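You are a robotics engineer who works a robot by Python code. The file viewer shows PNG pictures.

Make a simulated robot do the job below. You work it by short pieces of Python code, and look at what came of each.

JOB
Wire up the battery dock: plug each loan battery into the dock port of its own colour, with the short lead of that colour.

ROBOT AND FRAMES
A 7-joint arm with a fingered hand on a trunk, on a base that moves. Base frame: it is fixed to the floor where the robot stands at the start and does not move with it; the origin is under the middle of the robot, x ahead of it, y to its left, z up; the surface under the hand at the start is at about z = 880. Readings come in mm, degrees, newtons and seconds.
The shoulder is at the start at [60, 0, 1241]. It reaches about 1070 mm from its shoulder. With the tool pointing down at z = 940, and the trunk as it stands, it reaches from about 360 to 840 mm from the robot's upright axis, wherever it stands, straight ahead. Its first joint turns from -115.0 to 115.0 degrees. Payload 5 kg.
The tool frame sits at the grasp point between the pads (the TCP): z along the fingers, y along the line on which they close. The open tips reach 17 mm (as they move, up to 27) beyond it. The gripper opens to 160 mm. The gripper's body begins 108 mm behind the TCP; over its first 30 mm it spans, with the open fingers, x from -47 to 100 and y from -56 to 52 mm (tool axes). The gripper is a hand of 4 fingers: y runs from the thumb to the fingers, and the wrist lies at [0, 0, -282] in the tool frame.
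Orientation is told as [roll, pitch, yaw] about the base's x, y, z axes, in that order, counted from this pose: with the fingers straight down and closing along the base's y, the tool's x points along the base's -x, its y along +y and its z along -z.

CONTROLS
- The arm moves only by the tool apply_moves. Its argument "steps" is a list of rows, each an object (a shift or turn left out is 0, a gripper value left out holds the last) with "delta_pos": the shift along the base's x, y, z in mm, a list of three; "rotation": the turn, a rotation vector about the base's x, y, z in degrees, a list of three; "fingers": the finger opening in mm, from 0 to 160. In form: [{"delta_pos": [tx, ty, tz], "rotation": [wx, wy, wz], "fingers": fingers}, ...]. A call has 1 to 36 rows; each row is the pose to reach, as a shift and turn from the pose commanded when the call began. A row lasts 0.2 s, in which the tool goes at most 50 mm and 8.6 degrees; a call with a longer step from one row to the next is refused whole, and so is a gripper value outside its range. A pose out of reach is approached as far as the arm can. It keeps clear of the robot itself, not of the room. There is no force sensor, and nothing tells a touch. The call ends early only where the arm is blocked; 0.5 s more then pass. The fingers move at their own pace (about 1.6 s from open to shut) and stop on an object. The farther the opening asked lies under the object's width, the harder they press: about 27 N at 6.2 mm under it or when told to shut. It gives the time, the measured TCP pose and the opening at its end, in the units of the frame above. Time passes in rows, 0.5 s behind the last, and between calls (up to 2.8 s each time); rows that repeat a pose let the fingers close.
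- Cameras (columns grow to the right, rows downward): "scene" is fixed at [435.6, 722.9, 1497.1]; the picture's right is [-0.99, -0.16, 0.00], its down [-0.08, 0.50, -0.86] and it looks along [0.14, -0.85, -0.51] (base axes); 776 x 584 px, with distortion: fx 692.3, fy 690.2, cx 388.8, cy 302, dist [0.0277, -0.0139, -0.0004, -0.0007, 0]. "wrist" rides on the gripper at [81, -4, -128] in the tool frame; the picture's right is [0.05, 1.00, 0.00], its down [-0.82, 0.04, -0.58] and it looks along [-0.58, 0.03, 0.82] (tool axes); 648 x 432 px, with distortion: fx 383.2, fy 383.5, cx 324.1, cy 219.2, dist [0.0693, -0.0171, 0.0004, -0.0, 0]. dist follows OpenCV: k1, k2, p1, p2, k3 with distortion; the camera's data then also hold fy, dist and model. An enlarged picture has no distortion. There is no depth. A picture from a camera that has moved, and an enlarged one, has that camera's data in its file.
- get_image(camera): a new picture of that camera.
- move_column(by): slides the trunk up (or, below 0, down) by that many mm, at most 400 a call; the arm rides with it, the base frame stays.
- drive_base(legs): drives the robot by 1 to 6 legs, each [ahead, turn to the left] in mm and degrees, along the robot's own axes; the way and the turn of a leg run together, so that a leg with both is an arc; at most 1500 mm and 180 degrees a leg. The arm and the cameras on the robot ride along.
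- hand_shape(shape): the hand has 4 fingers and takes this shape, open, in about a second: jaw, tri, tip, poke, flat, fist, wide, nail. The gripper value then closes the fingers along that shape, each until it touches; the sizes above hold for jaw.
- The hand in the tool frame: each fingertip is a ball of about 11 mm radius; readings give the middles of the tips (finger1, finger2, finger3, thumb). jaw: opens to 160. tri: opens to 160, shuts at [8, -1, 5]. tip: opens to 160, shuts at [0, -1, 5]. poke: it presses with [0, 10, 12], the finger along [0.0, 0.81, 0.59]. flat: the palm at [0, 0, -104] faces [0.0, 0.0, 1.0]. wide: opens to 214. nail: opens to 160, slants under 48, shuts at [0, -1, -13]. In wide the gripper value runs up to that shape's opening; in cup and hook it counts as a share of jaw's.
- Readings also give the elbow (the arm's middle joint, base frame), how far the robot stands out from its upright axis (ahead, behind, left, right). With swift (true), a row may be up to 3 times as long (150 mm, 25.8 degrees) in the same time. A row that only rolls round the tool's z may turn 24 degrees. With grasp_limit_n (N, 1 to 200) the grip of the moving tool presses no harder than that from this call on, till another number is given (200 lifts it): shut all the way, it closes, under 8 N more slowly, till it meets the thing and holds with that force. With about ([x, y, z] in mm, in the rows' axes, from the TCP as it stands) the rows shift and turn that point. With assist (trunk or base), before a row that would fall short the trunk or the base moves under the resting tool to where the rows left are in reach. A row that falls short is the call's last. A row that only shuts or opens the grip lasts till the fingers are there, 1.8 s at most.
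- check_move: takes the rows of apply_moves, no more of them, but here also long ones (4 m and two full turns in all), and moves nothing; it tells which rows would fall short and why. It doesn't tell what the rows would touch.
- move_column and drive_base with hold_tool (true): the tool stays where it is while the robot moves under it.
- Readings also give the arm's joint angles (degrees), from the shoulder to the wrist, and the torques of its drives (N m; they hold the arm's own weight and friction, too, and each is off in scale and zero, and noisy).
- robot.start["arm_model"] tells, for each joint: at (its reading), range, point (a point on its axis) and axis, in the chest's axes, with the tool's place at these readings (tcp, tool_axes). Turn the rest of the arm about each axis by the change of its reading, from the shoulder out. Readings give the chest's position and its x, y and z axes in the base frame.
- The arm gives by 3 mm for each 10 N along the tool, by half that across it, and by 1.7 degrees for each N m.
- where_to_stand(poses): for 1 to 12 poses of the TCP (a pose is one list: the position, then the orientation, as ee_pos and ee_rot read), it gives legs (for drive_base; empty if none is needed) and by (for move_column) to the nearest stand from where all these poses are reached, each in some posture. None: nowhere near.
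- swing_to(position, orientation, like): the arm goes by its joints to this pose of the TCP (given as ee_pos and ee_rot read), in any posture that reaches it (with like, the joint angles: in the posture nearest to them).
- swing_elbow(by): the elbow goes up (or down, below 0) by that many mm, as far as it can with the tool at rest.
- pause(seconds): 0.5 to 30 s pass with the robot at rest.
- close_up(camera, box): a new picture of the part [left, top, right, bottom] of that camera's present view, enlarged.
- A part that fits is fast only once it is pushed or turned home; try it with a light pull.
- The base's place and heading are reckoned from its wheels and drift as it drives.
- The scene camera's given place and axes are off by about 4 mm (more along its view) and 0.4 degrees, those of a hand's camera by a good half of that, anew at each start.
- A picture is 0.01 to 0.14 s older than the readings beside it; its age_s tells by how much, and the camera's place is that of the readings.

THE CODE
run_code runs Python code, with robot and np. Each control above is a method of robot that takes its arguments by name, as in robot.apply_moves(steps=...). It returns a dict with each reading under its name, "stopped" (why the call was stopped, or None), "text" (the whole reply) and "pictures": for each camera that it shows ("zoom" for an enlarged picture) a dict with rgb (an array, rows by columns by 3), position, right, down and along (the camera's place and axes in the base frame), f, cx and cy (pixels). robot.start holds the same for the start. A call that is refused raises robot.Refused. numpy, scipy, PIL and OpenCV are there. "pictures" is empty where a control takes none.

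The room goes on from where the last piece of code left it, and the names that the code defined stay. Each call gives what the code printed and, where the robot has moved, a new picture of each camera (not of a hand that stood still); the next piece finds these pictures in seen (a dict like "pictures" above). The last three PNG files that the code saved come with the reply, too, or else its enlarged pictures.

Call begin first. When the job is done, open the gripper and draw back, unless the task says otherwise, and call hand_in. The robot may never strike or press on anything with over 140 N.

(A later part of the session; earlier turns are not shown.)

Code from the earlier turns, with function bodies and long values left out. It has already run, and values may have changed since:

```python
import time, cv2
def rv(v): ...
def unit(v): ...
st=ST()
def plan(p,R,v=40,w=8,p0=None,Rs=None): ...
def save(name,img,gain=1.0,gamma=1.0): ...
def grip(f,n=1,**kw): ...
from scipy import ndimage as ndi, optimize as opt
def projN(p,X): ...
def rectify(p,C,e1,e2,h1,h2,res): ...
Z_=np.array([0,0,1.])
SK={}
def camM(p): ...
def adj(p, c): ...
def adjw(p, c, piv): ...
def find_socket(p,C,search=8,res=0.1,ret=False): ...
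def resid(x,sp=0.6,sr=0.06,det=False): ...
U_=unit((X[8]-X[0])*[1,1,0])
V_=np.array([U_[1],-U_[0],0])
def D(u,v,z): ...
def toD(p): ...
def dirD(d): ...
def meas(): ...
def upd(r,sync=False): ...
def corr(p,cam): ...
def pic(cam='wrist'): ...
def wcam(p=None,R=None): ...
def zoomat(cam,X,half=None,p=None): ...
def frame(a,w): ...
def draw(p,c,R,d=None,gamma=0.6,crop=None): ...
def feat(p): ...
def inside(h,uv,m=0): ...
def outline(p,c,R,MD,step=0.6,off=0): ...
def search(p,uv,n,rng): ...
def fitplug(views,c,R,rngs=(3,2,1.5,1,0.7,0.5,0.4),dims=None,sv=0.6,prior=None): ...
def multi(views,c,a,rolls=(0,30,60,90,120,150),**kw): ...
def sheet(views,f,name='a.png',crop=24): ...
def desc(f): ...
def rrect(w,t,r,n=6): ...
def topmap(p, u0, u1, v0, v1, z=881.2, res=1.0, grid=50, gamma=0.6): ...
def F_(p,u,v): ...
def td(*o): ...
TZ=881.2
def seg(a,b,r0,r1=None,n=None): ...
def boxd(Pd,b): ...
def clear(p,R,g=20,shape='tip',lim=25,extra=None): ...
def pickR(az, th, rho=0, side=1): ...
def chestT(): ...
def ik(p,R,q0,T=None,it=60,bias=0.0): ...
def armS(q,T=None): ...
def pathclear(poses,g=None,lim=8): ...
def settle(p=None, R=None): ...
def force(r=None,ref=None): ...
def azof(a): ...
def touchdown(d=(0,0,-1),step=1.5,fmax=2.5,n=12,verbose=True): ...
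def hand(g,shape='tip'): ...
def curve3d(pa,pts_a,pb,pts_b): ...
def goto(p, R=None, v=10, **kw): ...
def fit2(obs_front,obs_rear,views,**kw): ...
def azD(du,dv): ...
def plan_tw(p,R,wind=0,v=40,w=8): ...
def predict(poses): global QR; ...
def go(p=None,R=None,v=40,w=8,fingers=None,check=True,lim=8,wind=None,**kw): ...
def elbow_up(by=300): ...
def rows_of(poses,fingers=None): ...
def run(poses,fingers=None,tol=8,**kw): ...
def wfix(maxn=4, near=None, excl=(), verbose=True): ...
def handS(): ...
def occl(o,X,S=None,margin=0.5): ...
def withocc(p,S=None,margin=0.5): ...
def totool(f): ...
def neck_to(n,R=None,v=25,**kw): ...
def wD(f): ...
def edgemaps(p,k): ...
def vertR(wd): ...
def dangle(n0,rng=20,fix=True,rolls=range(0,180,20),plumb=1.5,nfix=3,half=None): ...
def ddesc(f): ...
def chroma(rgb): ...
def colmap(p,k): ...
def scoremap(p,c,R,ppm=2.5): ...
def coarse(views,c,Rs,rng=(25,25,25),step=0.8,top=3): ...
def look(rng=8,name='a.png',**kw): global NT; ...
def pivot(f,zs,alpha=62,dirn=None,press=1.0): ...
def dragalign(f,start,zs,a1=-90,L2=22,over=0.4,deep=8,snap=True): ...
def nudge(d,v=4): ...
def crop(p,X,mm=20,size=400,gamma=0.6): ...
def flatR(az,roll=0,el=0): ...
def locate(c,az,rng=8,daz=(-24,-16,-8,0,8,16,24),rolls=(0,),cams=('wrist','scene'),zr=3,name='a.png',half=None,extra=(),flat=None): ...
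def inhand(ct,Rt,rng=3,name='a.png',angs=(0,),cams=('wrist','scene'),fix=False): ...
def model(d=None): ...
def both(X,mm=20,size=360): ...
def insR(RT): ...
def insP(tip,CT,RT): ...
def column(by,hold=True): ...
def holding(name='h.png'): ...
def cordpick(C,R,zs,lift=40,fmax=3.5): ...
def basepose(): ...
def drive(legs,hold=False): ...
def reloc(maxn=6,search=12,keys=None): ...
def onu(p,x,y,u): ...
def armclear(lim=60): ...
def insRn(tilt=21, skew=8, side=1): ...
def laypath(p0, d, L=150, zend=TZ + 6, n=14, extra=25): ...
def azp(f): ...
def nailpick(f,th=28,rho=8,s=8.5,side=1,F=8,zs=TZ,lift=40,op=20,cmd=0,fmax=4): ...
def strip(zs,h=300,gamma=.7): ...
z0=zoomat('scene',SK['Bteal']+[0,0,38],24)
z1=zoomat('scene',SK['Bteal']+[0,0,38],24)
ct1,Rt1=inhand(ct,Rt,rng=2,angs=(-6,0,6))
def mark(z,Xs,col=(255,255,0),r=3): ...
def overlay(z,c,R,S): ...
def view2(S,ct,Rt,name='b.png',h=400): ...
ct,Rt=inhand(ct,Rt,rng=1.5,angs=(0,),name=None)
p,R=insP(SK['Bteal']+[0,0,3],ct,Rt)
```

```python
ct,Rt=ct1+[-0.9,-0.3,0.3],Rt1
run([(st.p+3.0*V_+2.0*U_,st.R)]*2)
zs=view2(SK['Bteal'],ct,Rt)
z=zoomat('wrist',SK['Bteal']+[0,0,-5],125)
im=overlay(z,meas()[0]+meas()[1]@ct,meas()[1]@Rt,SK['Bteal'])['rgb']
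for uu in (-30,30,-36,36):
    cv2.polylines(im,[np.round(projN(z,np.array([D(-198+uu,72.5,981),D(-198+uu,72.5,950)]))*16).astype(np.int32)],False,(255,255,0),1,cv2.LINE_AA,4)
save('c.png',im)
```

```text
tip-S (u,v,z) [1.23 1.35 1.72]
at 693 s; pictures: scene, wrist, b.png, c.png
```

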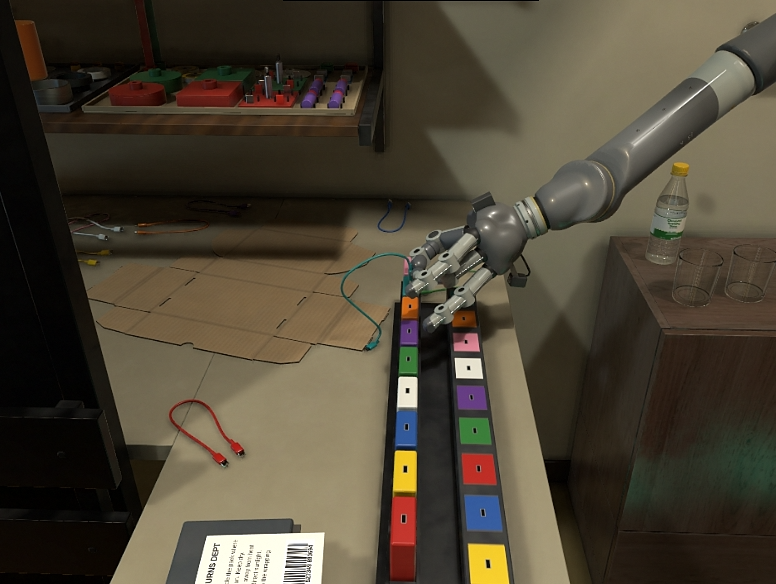

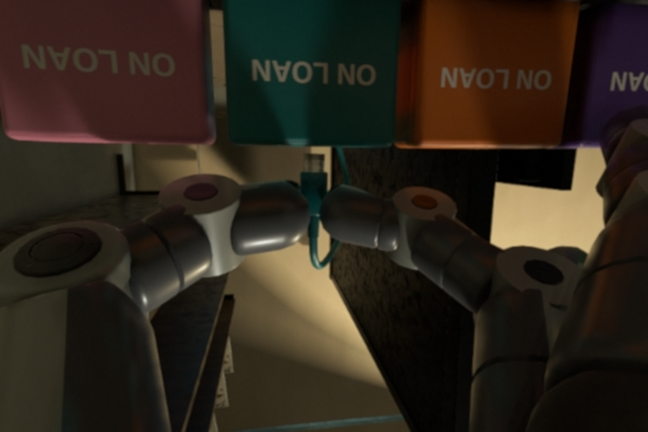

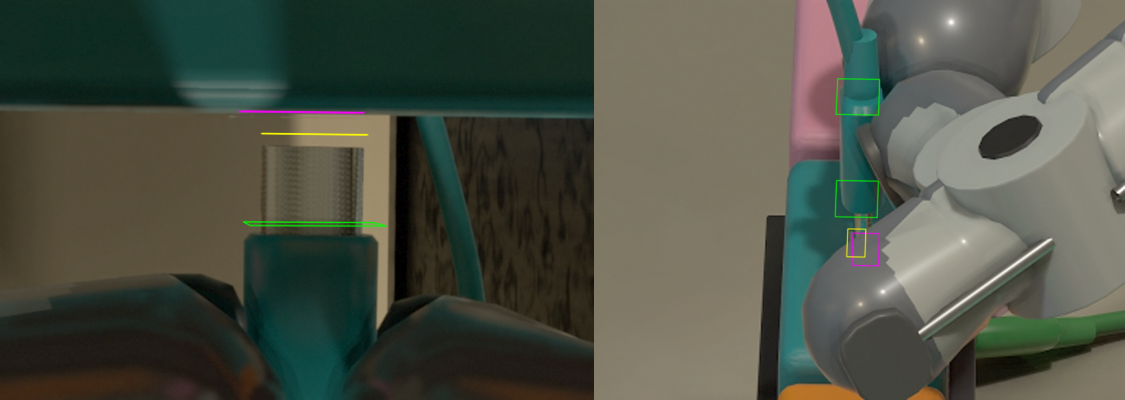

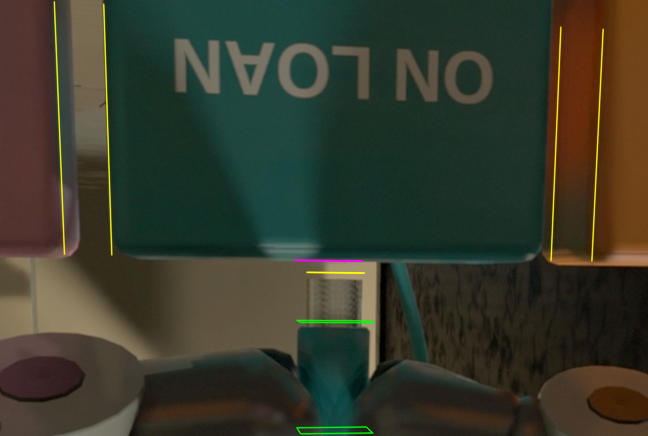

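```python
run([(st.p-0.4*V_-1.2*U_,st.R)]*2)
ref=st.last; ims=[]; p0=meas()[0]
for i in range(6):
    run([(st.p-1.2*Z_,st.R)]); F=force(ref=ref); print(i,toD(meas()[0])-toD(p0),F)
    if i%2==1 or F[2]>4: ims.append(np.vstack([strip([zoomat('wrist',SK['Bteal']+[0,0,8],54)],240)[:,:330],strip([zoomat('scene',SK['Bteal']+[0,0,8],20)],300)[:,:330]]))
    if F[2]>4: break
save('b.png',np.hstack(ims),gamma=.65)
```

```text
0 [ 1.54  0.59 -0.7 ] [ 0.1  -0.34  0.4 ]
1 [ 2.2   0.98 -1.  ] [0.64 0.41 1.05]
2 [ 2.21  0.88 -1.6 ] [0.48 0.37 2.3 ]
3 [ 2.01  0.85 -1.8 ] [1.5  0.37 3.04]
4 [ 1.46  0.38 -3.3 ] [-1.17  0.16  3.31]
5 [ 2.59  0.22 -6.4 ] [-0.24  0.1   1.45]
at 697 s; pictures: scene, wrist, b.png
```

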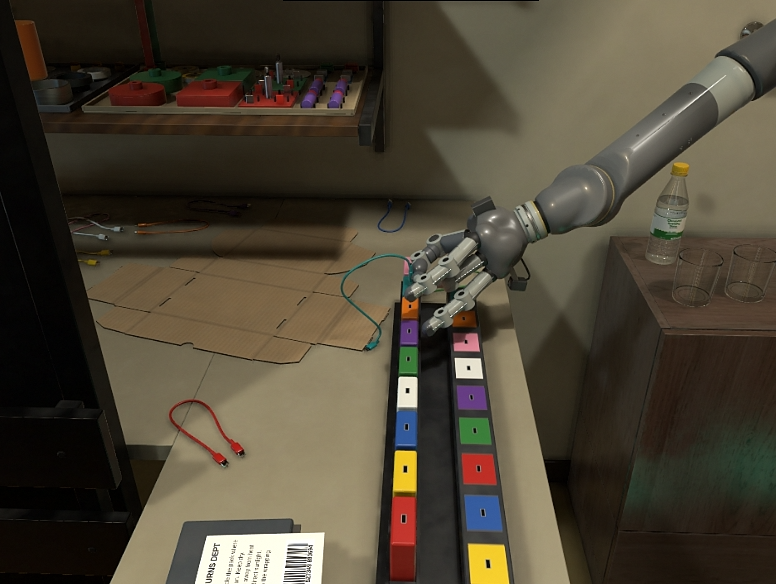

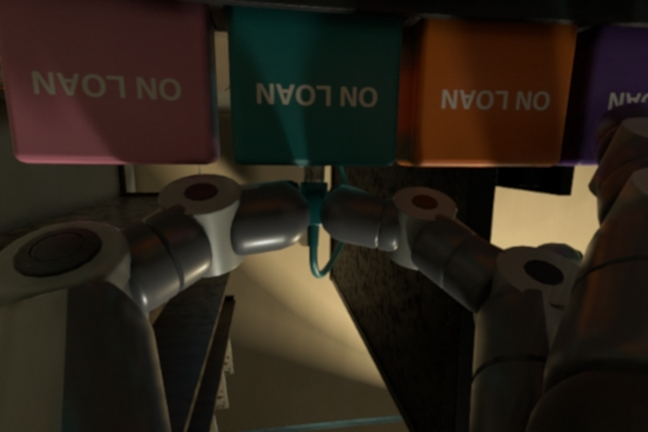

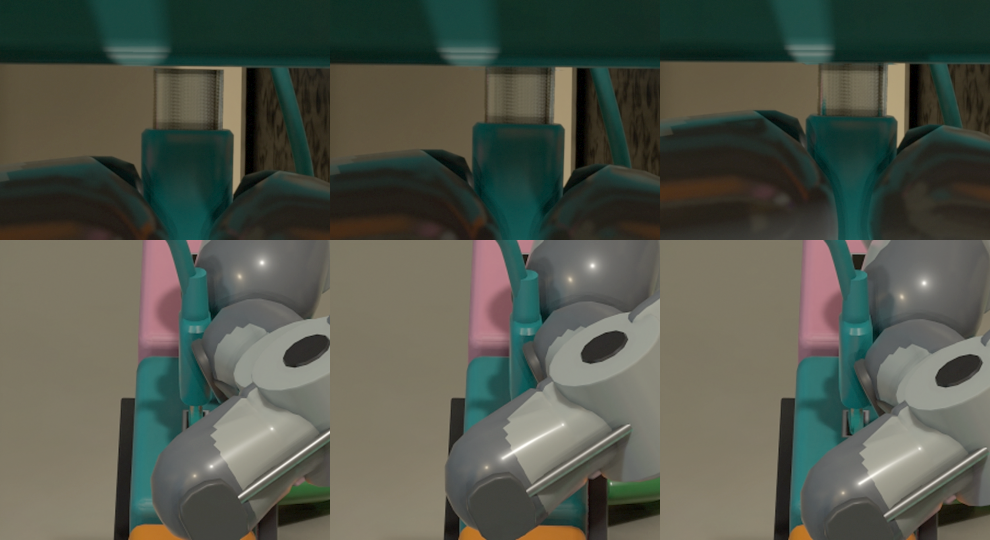

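```python
def look2(S,name='b.png',hw=54,hs=14,dz=6,h=420):
    zs=[zoomat('wrist',S+[0,0,dz],hw),zoomat('scene',S+[0,0,dz],hs)]; save(name,strip(zs,h),gamma=.6); return zs
look2(SK['Bteal']); print(st.last['finger_gap'],st.last['fingertips'])
```

```text
0.5 [[29.4, 103.4, -0.4], [-0.4, 10.3, -11.4], [-29.9, 103.6, -0.1], [0.2, -16.6, -13.0]]
at 697 s; pictures: b.png
```

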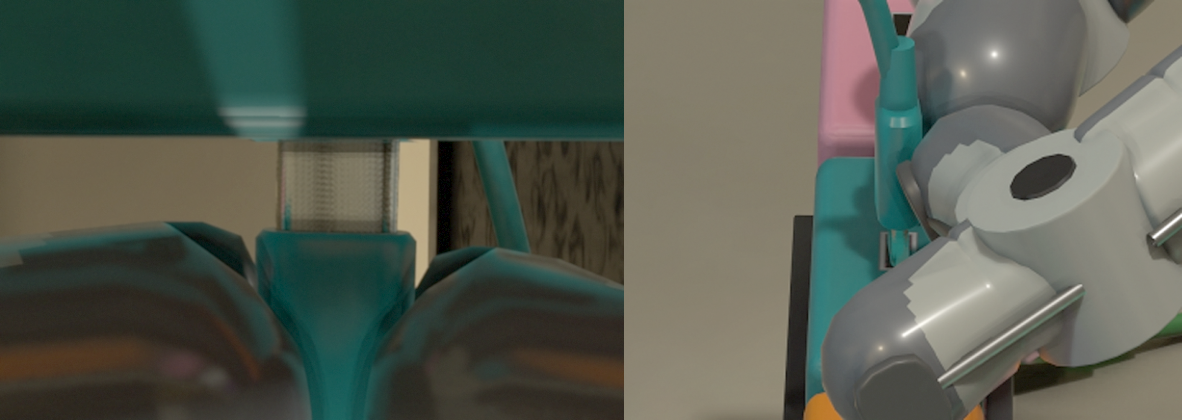

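```python
r=grip(0,2,grasp_limit_n=18); print(r['finger_gap'],r['fingertips'])
def snap(S): return np.vstack([strip([zoomat('wrist',S+[0,0,6],54)],220)[:,:330],strip([zoomat('scene',S+[0,0,8],16)],250)[:,:330]])
ims=[snap(SK['Bteal'])]
for i in range(3):
    run([(st.p-1.2*Z_-0.15*U_,st.R)]); F=force(ref=ref); print(i,toD(meas()[0])-toD(p0),F)
    ims.append(snap(SK['Bteal']))
save('b.png',np.hstack(ims),gamma=.6)
```

```text
0.2 [[29.6, 99.6, 3.7], [-0.4, 10.3, -11.4], [-30.0, 97.5, 3.6], [0.4, -15.8, -12.5]]
Traceback (most recent call last):
  File "code117", line 3, in <module>
    ims=[snap(SK['Bteal'])]
         ~~~~^^^^^^^^^^^^^
  File "code117", line 2, in snap
    def snap(S): return np.vstack([strip([zoomat('wrist',S+[0,0,6],54)],220)[:,:330],strip([zoomat('scene',S+[0,0,8],16)],250)[:,:330]])
                        ~~~~~~~~~^^^^^^^^^^^^^^^^^^^^^^^^^^^^^^^^^^^^^^^^^^^^^^^^^^^^^^^^^^^^^^^^^^^^^^^^^^^^^^^^^^^^^^^^^^^^^^^^^^^^^^^
ValueError: all the input array dimensions except for the concatenation axis must match exactly, but along dimension 1, the array at index 0 has size 326 and the array at index 1 has size 330
at 698 s; pictures: scene, wrist, 1076_zoom.png, 1077_zoom.png
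```

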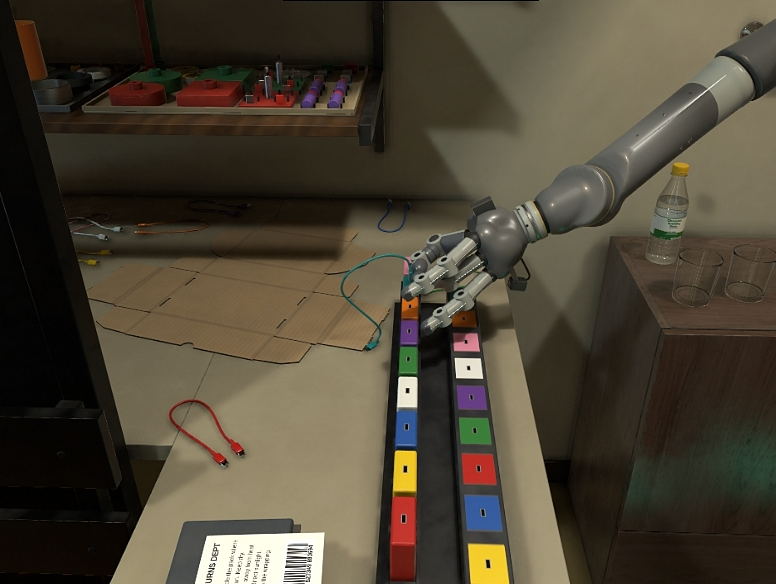

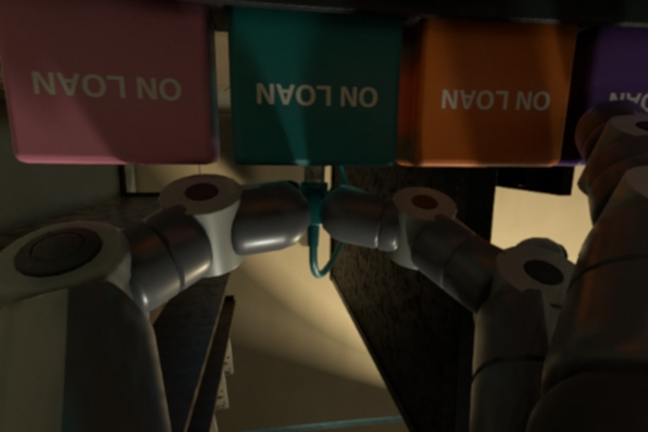

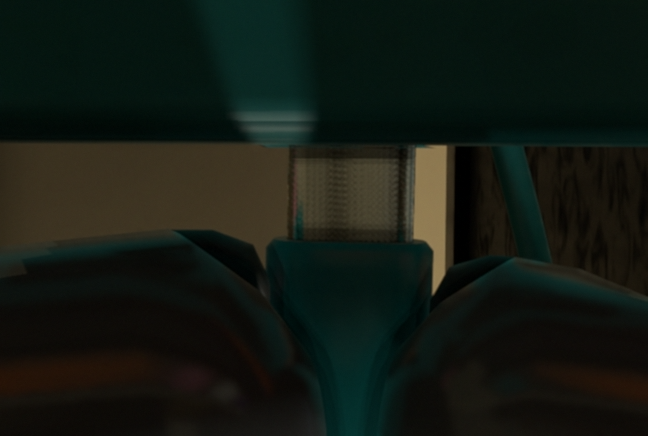

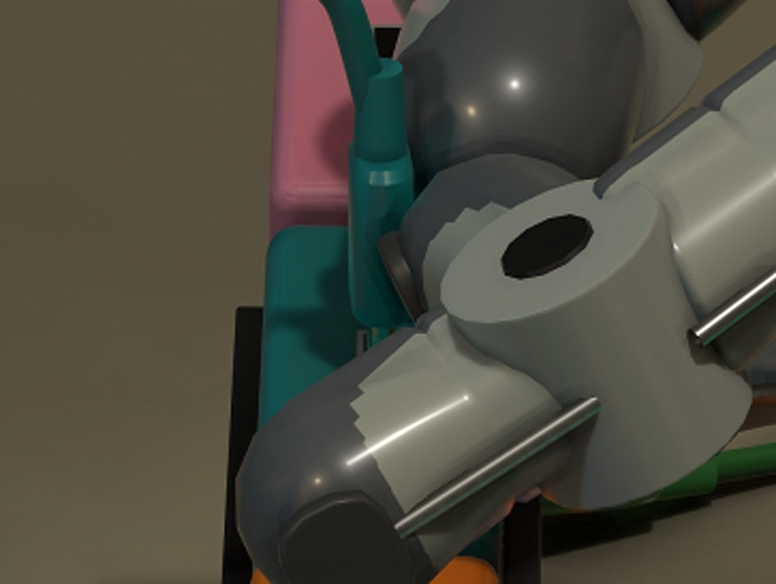

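```python
def rs(z,w,h): return cv2.resize(z['rgb'],(w,h),interpolation=cv2.INTER_AREA)
def snap(S): return np.vstack([rs(zoomat('wrist',S+[0,0,6],54),324,216),rs(zoomat('scene',S+[0,0,8],16),324,244)])
ims=[]
for i in range(3):
    run([(st.p-1.2*Z_-0.15*U_,st.R)]); F=force(ref=ref); print(i,toD(meas()[0])-toD(p0),F)
    ims.append(snap(SK['Bteal']))
save('b.png',np.hstack(ims),gamma=.6)
```

```text
0 [ 2.22  0.78 -5.1 ] [ 2.13 -0.93  1.52]
1 [ 2.28  1.09 -5.1 ] [ 1.54 -1.53  3.97]
2 [ 2.26  1.29 -5.2 ] [-0.82 -1.84  7.56]
at 700 s; pictures: scene, wrist, b.png
```

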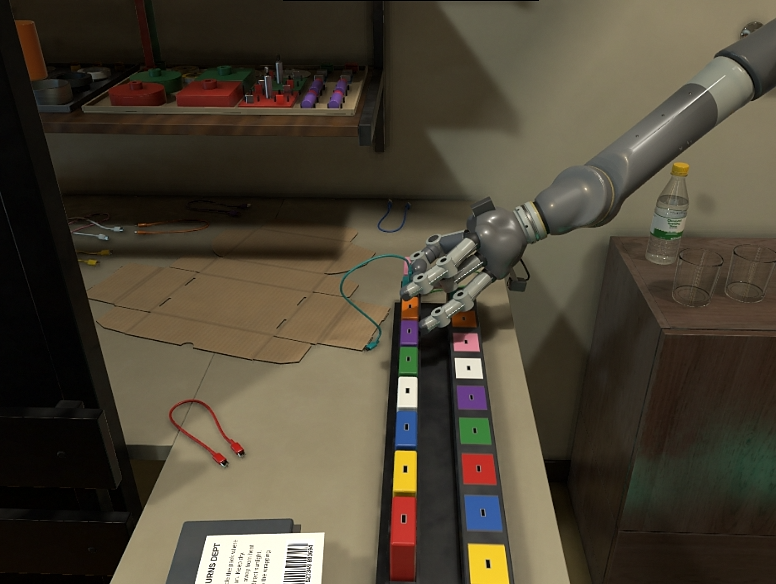

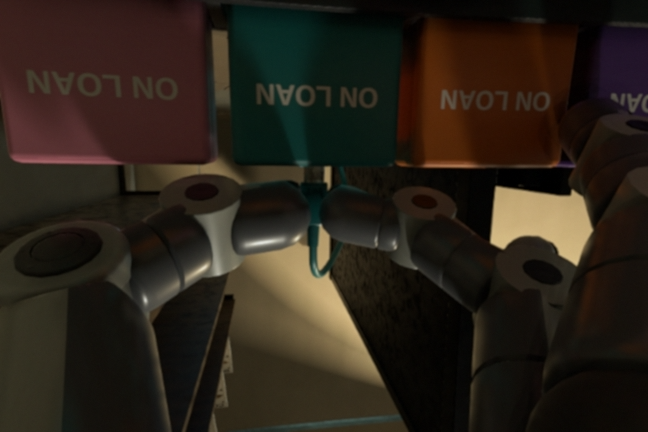

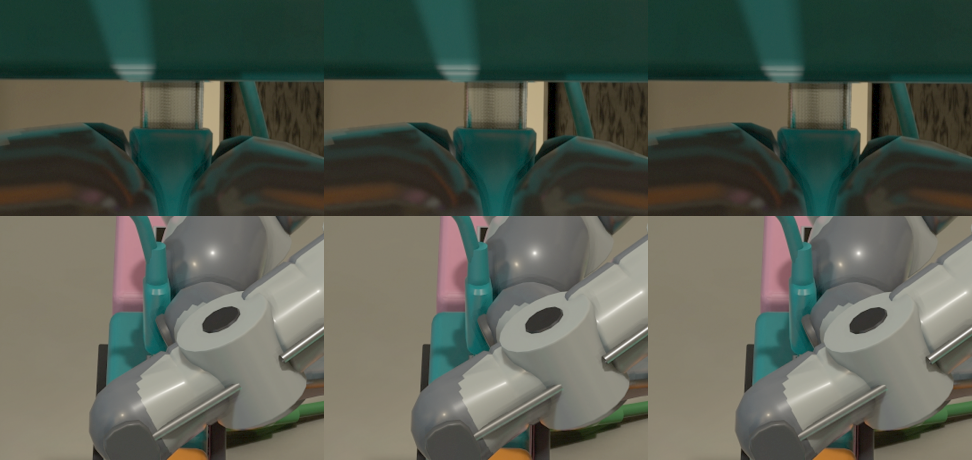

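```python
pm,Rm=meas(); print(st.last['fingertips'],clear(pm,Rm,1,'nail',8))
for t in st.last['fingertips']: print(toD(pm+Rm@np.array(t)))
z=zoomat('scene',pm+Rm@np.array(st.last['fingertips'][0]),30); save('c.png',rs(z,500,376),gamma=.6)
ims=[]; tip=SK['Bteal'].copy()
def rotabout(X,w):
    Q=rv(w); return X+Q@(st.p-X),Q@st.R
for d,w in (([-1,0,0],0),([0,0,0],3),([0,0,0],3)):
    p_,R_=rotabout(tip,[0,0,w]); run([(p_+d[0]*U_+d[1]*V_,R_)]); F=force(ref=ref); print(toD(meas()[0])-toD(p0),F); ims.append(snap(SK['Bteal']))
save('b.png',np.hstack(ims),gamma=.6)
```

```text
[[30.2, 95.3, 3.3], [-0.2, 9.7, -9.5], [-30.0, 93.7, 4.7], [-0.3, -15.6, -13.8]] [(-1.8, 'outer', 'bats'), (5.6, 'thumb', 'bats'), (7.6, 'finger', 'bats')]
[-99.3   61.72 967.64]
[-185.01   74.26  997.84]
[ -99.12   88.86 1021.42]
[-210.64   73.71  998.95]
[ 2.11  0.87 -5.4 ] [-0.82 -0.7  10.02]
[ 2.13 -0.14 -6.3 ] [ 0.37 -0.43  6.55]
[ 2.02  1.56 -7.9 ] [ 1.05 -1.03  2.49]
at 703 s; pictures: scene, wrist, c.png, b.png
```

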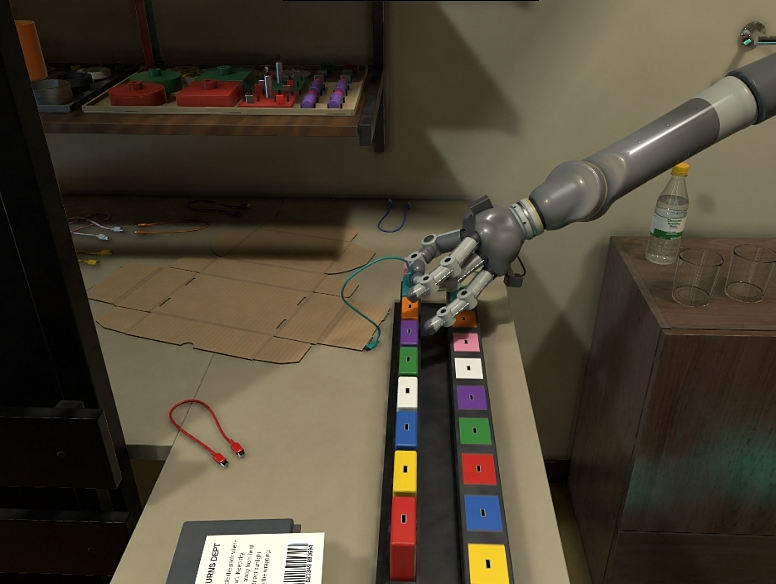

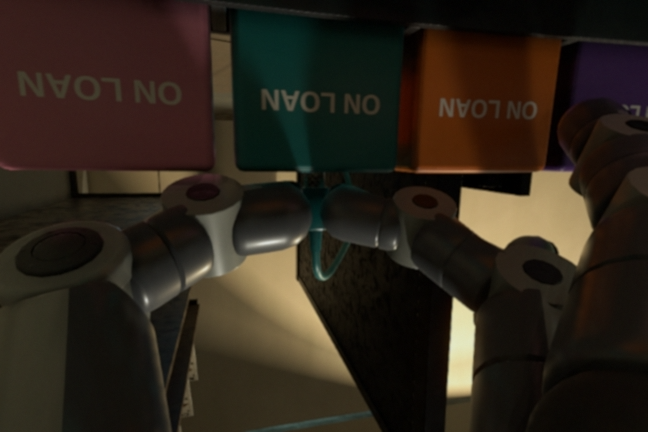

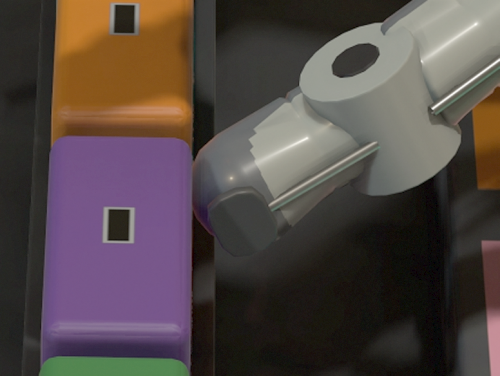

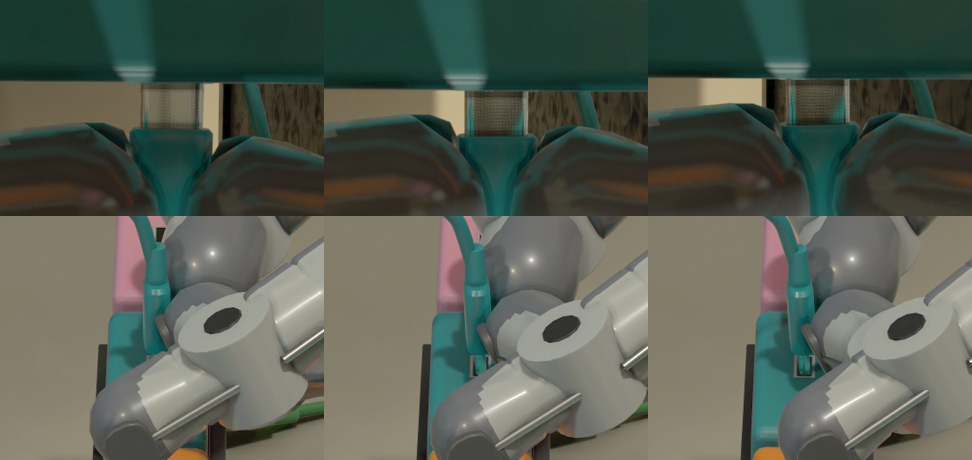

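```python
zs=[zoomat('wrist',SK['Bteal']+[0,0,4],30),zoomat('scene',SK['Bteal']+[0,0,6],11)]
save('b.png',strip(zs,500),gamma=.55)
print(st.last['finger_gap'],st.last['fingertips'])
```

```text
0.1 [[30.2, 95.3, 3.3], [-0.2, 9.7, -9.5], [-30.0, 93.7, 4.7], [0.8, -16.5, -14.1]]
at 703 s; pictures: b.png
```

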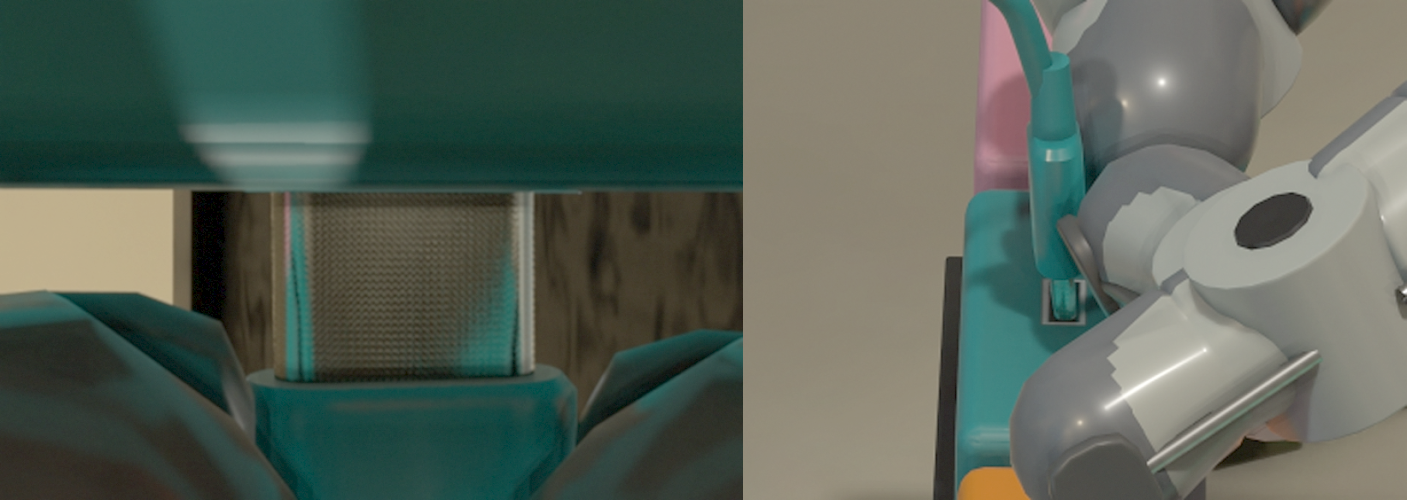

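```python
run([(st.p+1.0*Z_,st.R)])
ims=[snap(SK['Bteal'])]
r=grip(9,2); ims.append(snap(SK['Bteal'])); print(r['finger_gap'])
r=grip(18,2); ims.append(snap(SK['Bteal'])); print(r['finger_gap'])
save('b.png',np.hstack(ims),gamma=.6)
```

```text
8.6
14.9
at 706 s; pictures: scene, wrist, b.png
```

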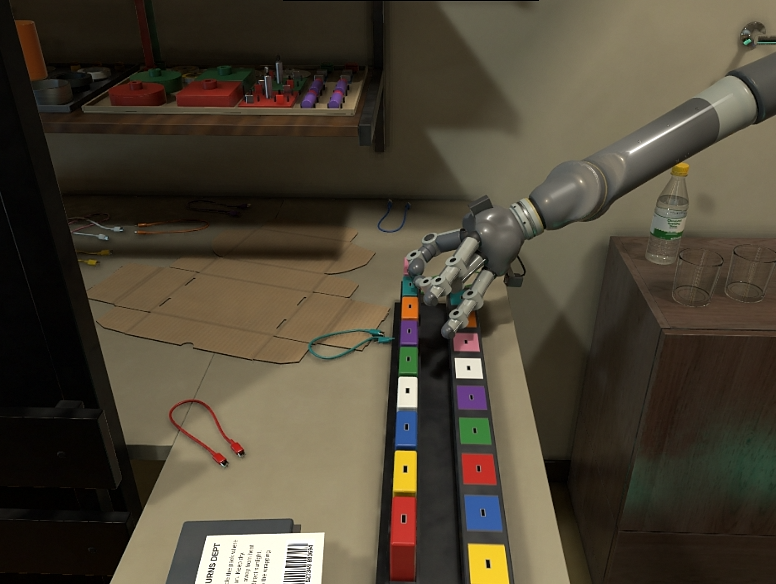

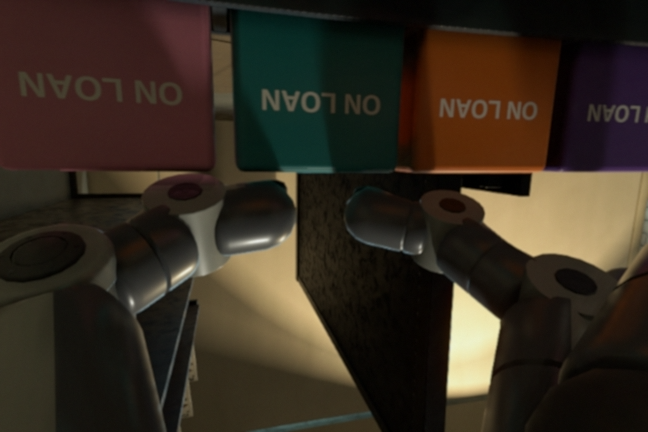

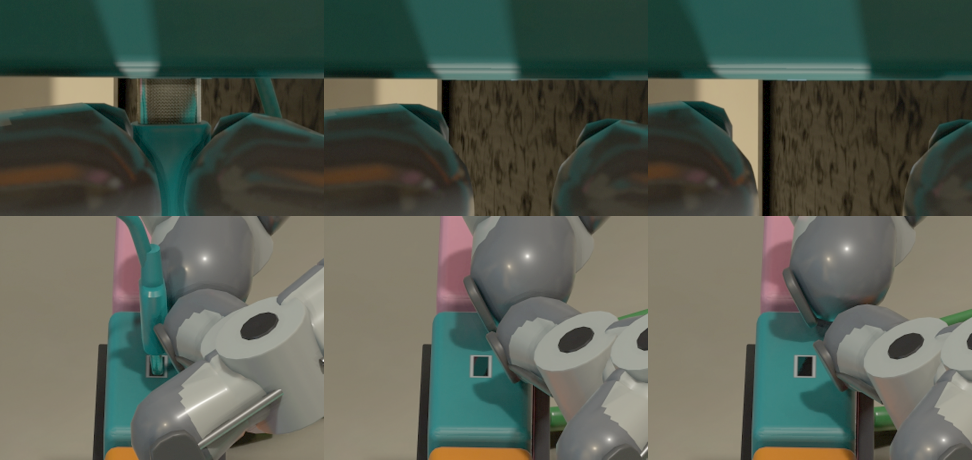

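```python
grip(22,1,grasp_limit_n=10)
go(st.p+Z_*70-V_*20,v=20,check=False)
go(D(-70,150,1100),pickR(187,0,6),v=30,w=6)
elbow_up()
save('a.png',topmap(pic('wrist'),-220,30,100,300,res=0.5))
```

```text
elbow [258.9, -76.2, 1562.9] [15.9, 49.3, 12.7, 75.5, -23.0, 67.3, -119.9] [-3.56  3.01 -3.9 ]
at 712 s; pictures: scene, wrist, a.png
```

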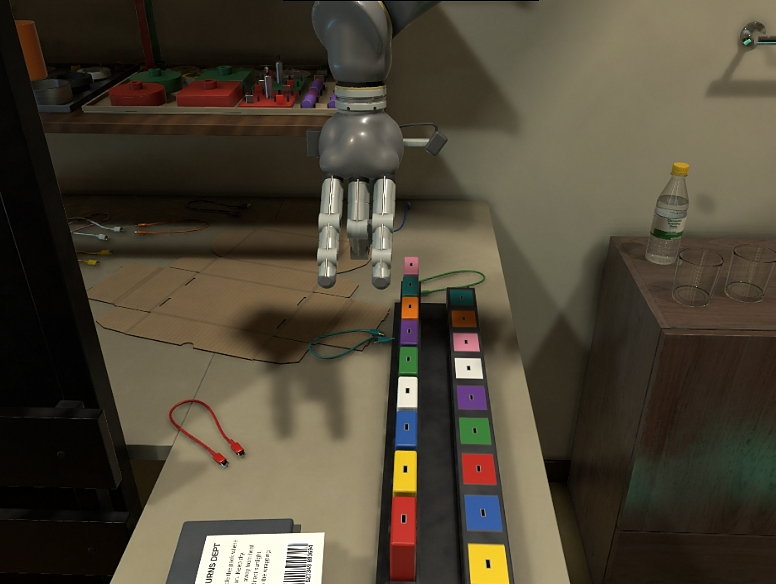

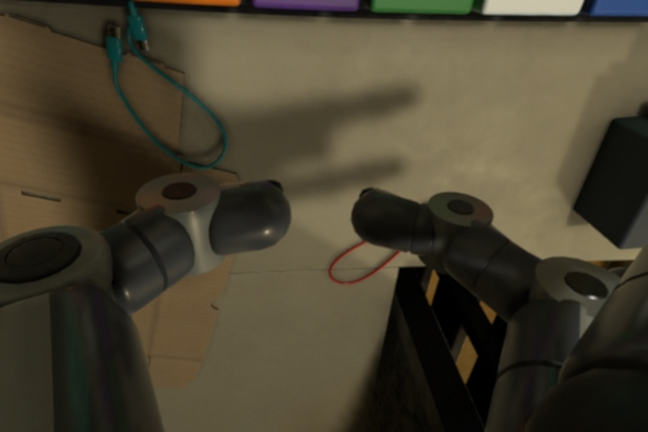

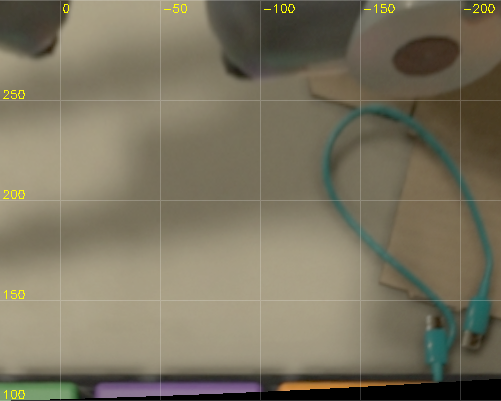

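```python
from scipy.sparse import coo_matrix
from scipy.sparse.csgraph import dijkstra
def cmask(p,u0,u1,v0,v1,z,res=0.7,col=None):
    im,uv=rectify(p,D((u0+u1)/2,(v0+v1)/2,z),-U_,-V_,(u1-u0)/2,(v1-v0)/2,res)
    H,W=p['rgb'].shape[:2]; keep=st.col; st.col=col or st.col
    m=colmap(dict(rgb=im),1.0); st.col=keep
    m[(uv[...,0]<0)|(uv[...,0]>W)|(uv[...,1]<0)|(uv[...,1]>H)]=0
    return im,m
def trace(p,a,b,via=(),z=TZ+2,res=0.7,pad=60,box=None,name='a.png'):
    # centre line of the cord from a to b (u,v) through via
    P=np.array([a,*via,b],float); u0,v0=P.min(0)-pad; u1,v1=P.max(0)+pad
    if box: u0,u1,v0,v1=box
    im,m=cmask(p,u0,u1,v0,v1,z,res); c=1/(cv2.GaussianBlur(m,(0,0),1.5)**2+0.01); H,W=c.shape; idx=np.arange(H*W).reshape(H,W)
    I=[];J=[];C=[]
    for dy,dx in ((0,1),(1,0),(1,1),(1,-1)):
        s=(slice(0,H-dy),slice(max(0,-dx),W-max(0,dx))); t=(slice(dy,H),slice(max(0,dx),W+min(0,dx)))
        I.append(idx[s].ravel()); J.append(idx[t].ravel()); C.append(((c[s]+c[t])/2*np.hypot(dx,dy)).ravel())
    G=coo_matrix((np.concatenate(C),(np.concatenate(I),np.concatenate(J))),shape=(H*W,H*W)).tocsr()
    def node(q):
        x=(u1-q[0])/res; y=(v1-q[1])/res; yy,xx=np.mgrid[:H,:W]; return int(np.argmax(1/c*np.exp(-((xx-x)**2+(yy-y)**2)*res**2/200)))
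    N=[node(q) for q in P]; path=[]
    for s,t in zip(N[:-1],N[1:]):
        d,pr=dijkstra(G,directed=False,indices=t,return_predecessors=True); k=s
        while k!=t: path.append(k); k=pr[k]
    xy=np.array([[k%W,k//W] for k in path],float); xy=ndi.gaussian_filter1d(xy,4,axis=0,mode='nearest')
    L=np.c_[u1-xy[:,0]*res,v1-xy[:,1]*res]; s=np.r_[0,np.cumsum(np.linalg.norm(np.diff(L,axis=0),axis=1))]
    if name:
        o=(255*(im/255.)**.6).astype(np.uint8); cv2.polylines(o,[xy.round().astype(np.int32)],False,(255,255,0),1); save(name,o)
    return L,s
def along(L,s,t):
    f=lambda t: np.array([np.interp(t,s,L[:,0]),np.interp(t,s,L[:,1])]); d=f(t+7)-f(t-7); return f(t),d/np.linalg.norm(d)
def lateral(C,z=None,half=16,name=None):
    # sideways place of the cord (tool y) near C, from the wrist camera
    p=zoomat('wrist',C,70); pm,Rm=meas(); ex=unit(np.cross(Z_,np.cross(Rm[:,0],Z_))); ey=np.cross(ex,Z_)*np.sign(np.cross(ex,Z_)@Rm[:,1])
    im,uv=rectify(p,C,ey,-ex,half,12,0.2); m=colmap(dict(rgb=im),1.0); out=[]
    for rows in (slice(0,40),slice(40,81),slice(81,121)):
        pr=ndi.uniform_filter1d(m[rows].mean(0),15); j=np.argmax(pr*np.exp(-0.5*((np.arange(len(pr))*0.2-half)/14)**2)); out.append((j*0.2-half,pr[j]))
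    if name: save(name,im,gamma=.6)
    return np.array(out),ey
L,s=trace(pic('wrist'),(-193,128),(-210,150),via=[(-140,235)]); print(s[-1]); c,d=along(L,s,s[-1]/2); print(c,d,azD(*d))
```

```text
269.11009452030595
[-141.56  237.43] [-0.71  0.7 ] -38.12587679195527
at 712 s; pictures: a.png
```

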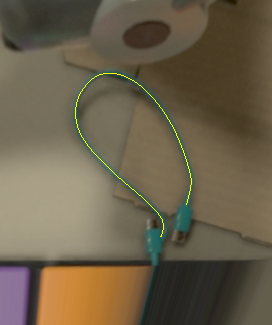

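```python
def apexpick(c,az,zs=TZ,th=0,rho=6,lift=50,h=30,op=16,fmax=4,zc=None):
    R=pickR(az,th,rho); C=D(c[0],c[1],zs+2 if zc is None else zc)
    if st.last['shape']!='nail': upd(robot.hand_shape(shape='nail'))
    go(C-R[:,2]*(h+25),R,v=30,w=7,fingers=op+6); go(C-R[:,2]*h,R,v=15,check=False); grip(op,1)
    o,ey=lateral(C,name='l.png'); print('lateral',o.round(1).tolist())
    if o[1,1]>0.35: C=C+ey*o[1,0]
    return cordpick(C,R,zs,lift=lift,fmax=fmax)
apexpick((-140,235),140)
```

```text
lateral [[-3.2, 0.9], [-1.4, 1.0], [-1.6, 0.9]]
touch True [-2.37 -0.74  2.06]
0.2 [[30.1, 118.4, -9.7], [-0.4, 6.1, -11.1], [-29.8, 116.5, -7.1], [-0.6, -11.7, -14.6]]
cord above tips 1.0
at 723 s; pictures: scene, wrist, l.png, h.png
```

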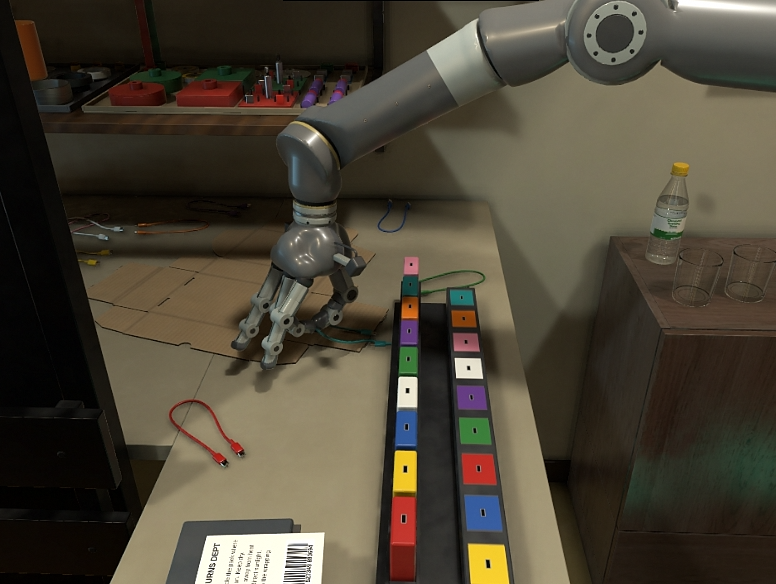

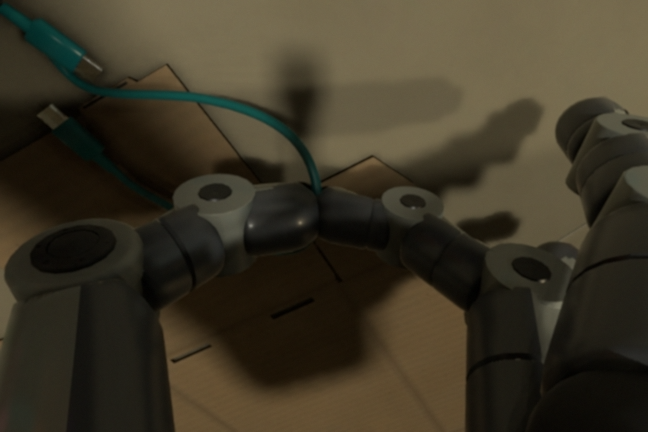

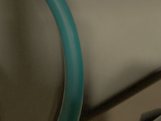

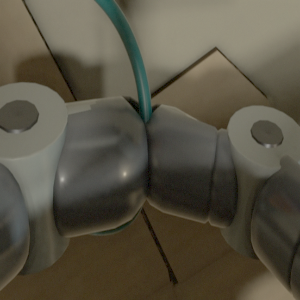

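```python
go(D(-150,200,1100),v=20)
go(D(-200,140,1175),pickR(110,0,10),v=25)
go(D(-245,46,1175),pickR(97,0,20),v=20)
go(D(-245,46,1085),v=15)
z=zoomat('scene',D(-245,46,980),80); save('a.png',z['rgb'],gamma=.7)
```

```text
at 734 s; pictures: scene, wrist, a.png
```

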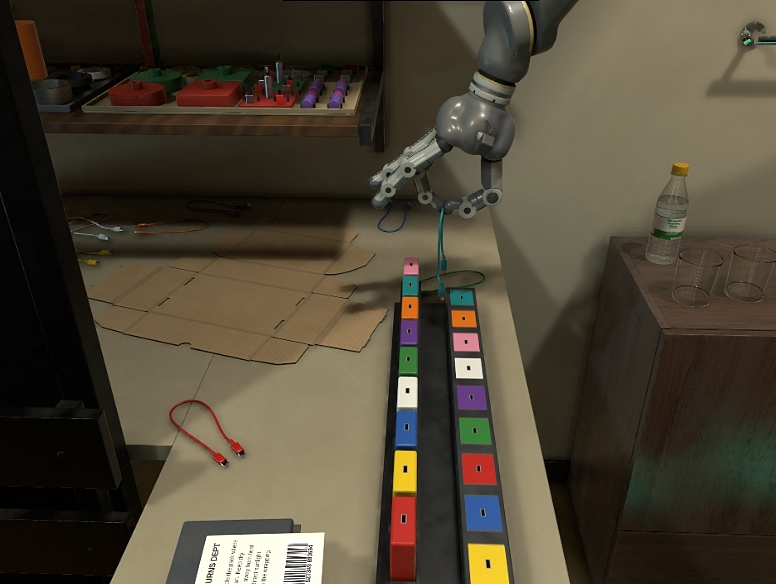

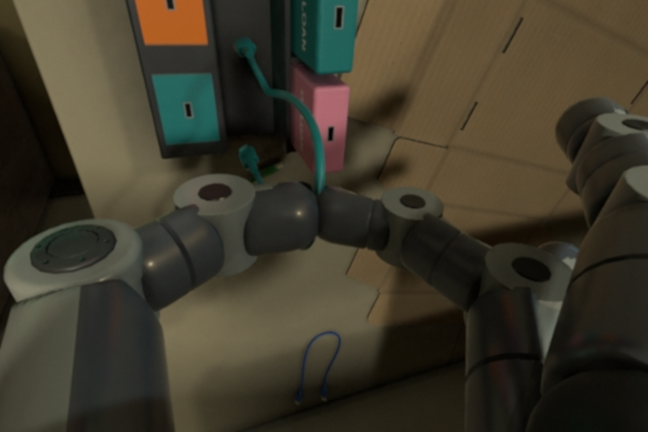

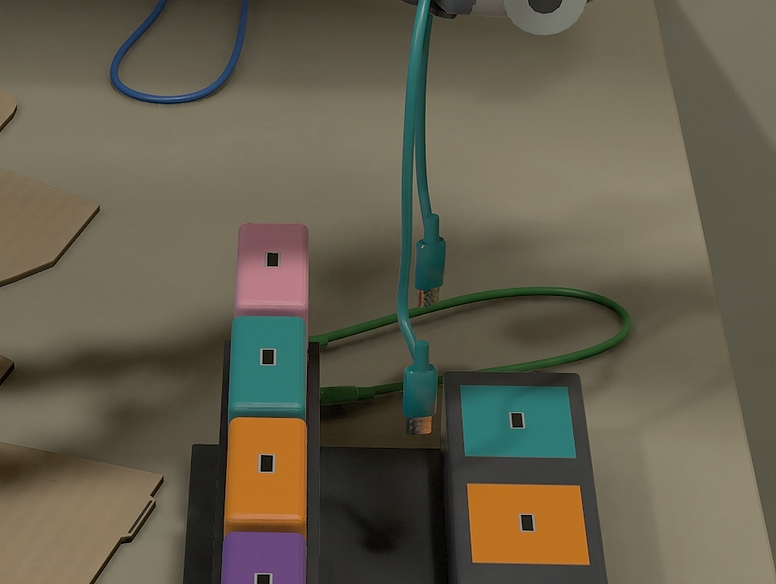

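```python
go(D(-236,55,1085),v=10); go(D(-236,55,1052),v=10)
def stagepath(u,vend=-62,n=16,v0=55,z0=1052,zend=927):
    P=[]
    for t in np.linspace(0,1,n+1)[1:]:
        a=t*np.pi/2; P.append((D(u,v0+(vend-v0)*np.sin(a),zend+(z0-zend)*np.cos(a)),pickR(97,0,20+5*t)))
    return P
P=stagepath(-236); print(pathclear(P,2,4)); run(P)
z=zoomat('scene',D(-245,10,920),60); save('a.png',z['rgb'],gamma=.7)
```

```text
{}
at 741 s; pictures: scene, wrist, a.png
```

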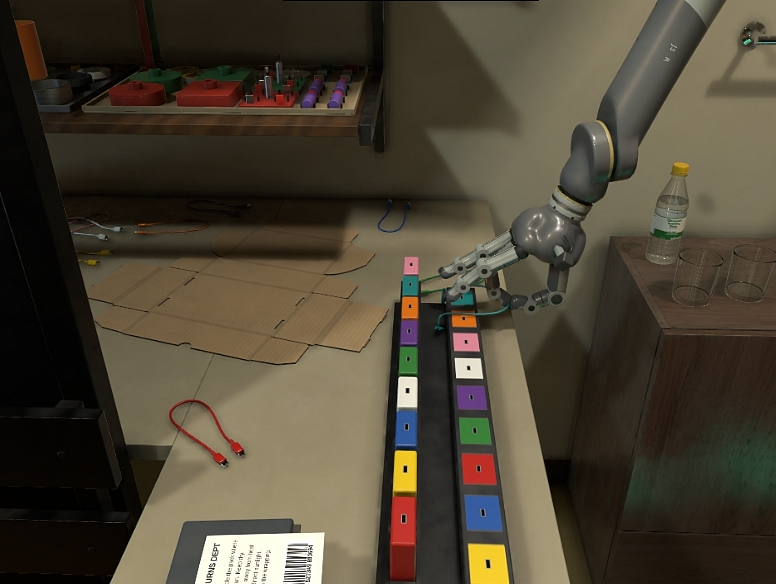

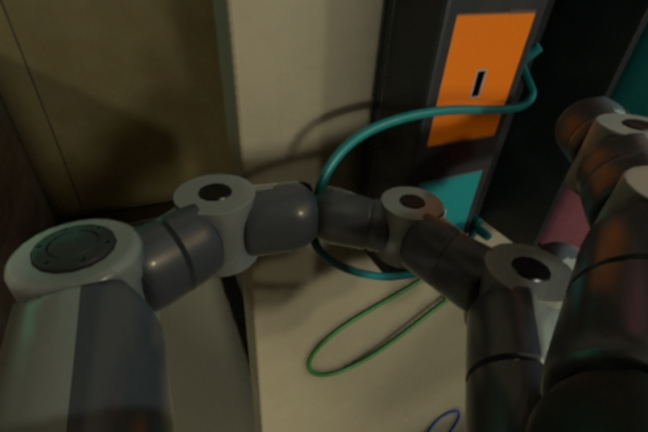

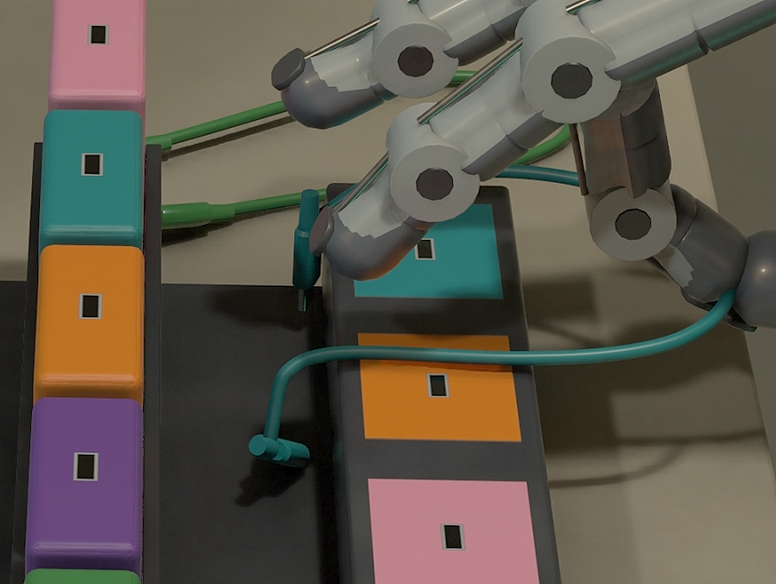

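```python
go(D(-222,-53,925),v=4,check=False)
z1=zoomat('scene',D(-245,10,920),50)
grip(24,2)
z2=zoomat('scene',D(-245,10,920),50)
go(st.p+Z_*60-V_*15,v=15,check=False)
z3=zoomat('scene',D(-245,10,920),50)
save('a.png',strip([z1,z2,z3],330),gamma=.7)
```

```text
at 745 s; pictures: scene, wrist, a.png
```

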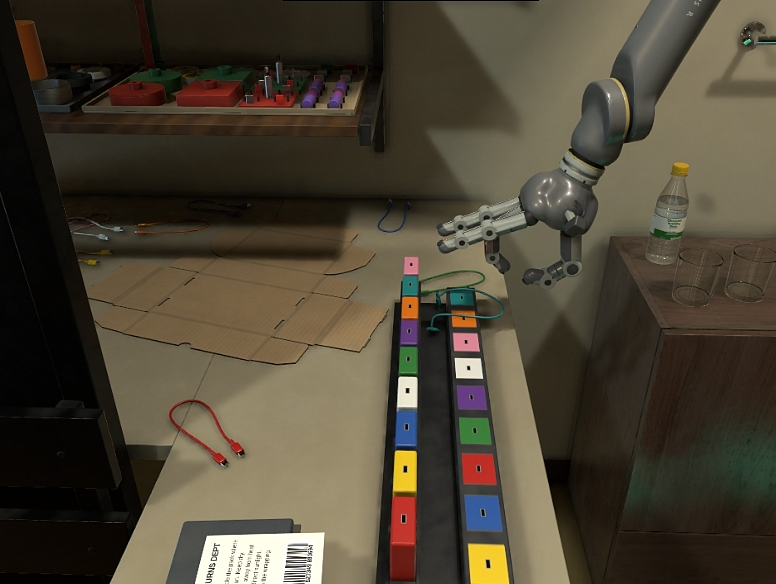

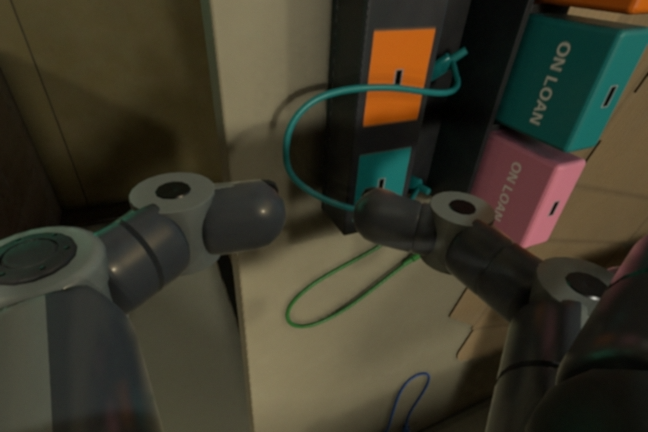

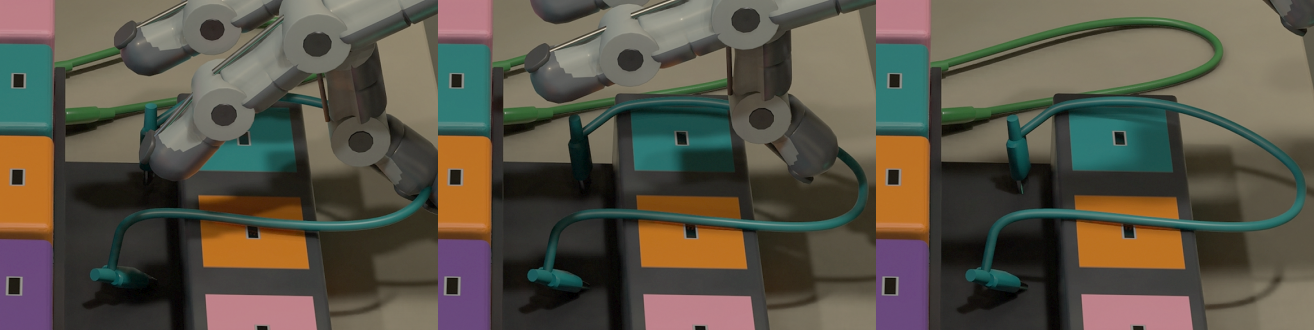

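```python
go(D(-265,0,1030),pickR(60,5,5),v=25)
upd(robot.hand_shape(shape='tip'))
go(D(-278,22,975),pickR(7,22,0),v=20,fingers=26)
save('a.png',strip([zoomat('wrist',D(-278,42,903),60),zoomat('scene',D(-278,42,903),20)],400),gamma=.55)
```

```text
at 751 s; pictures: scene, wrist, a.png
```

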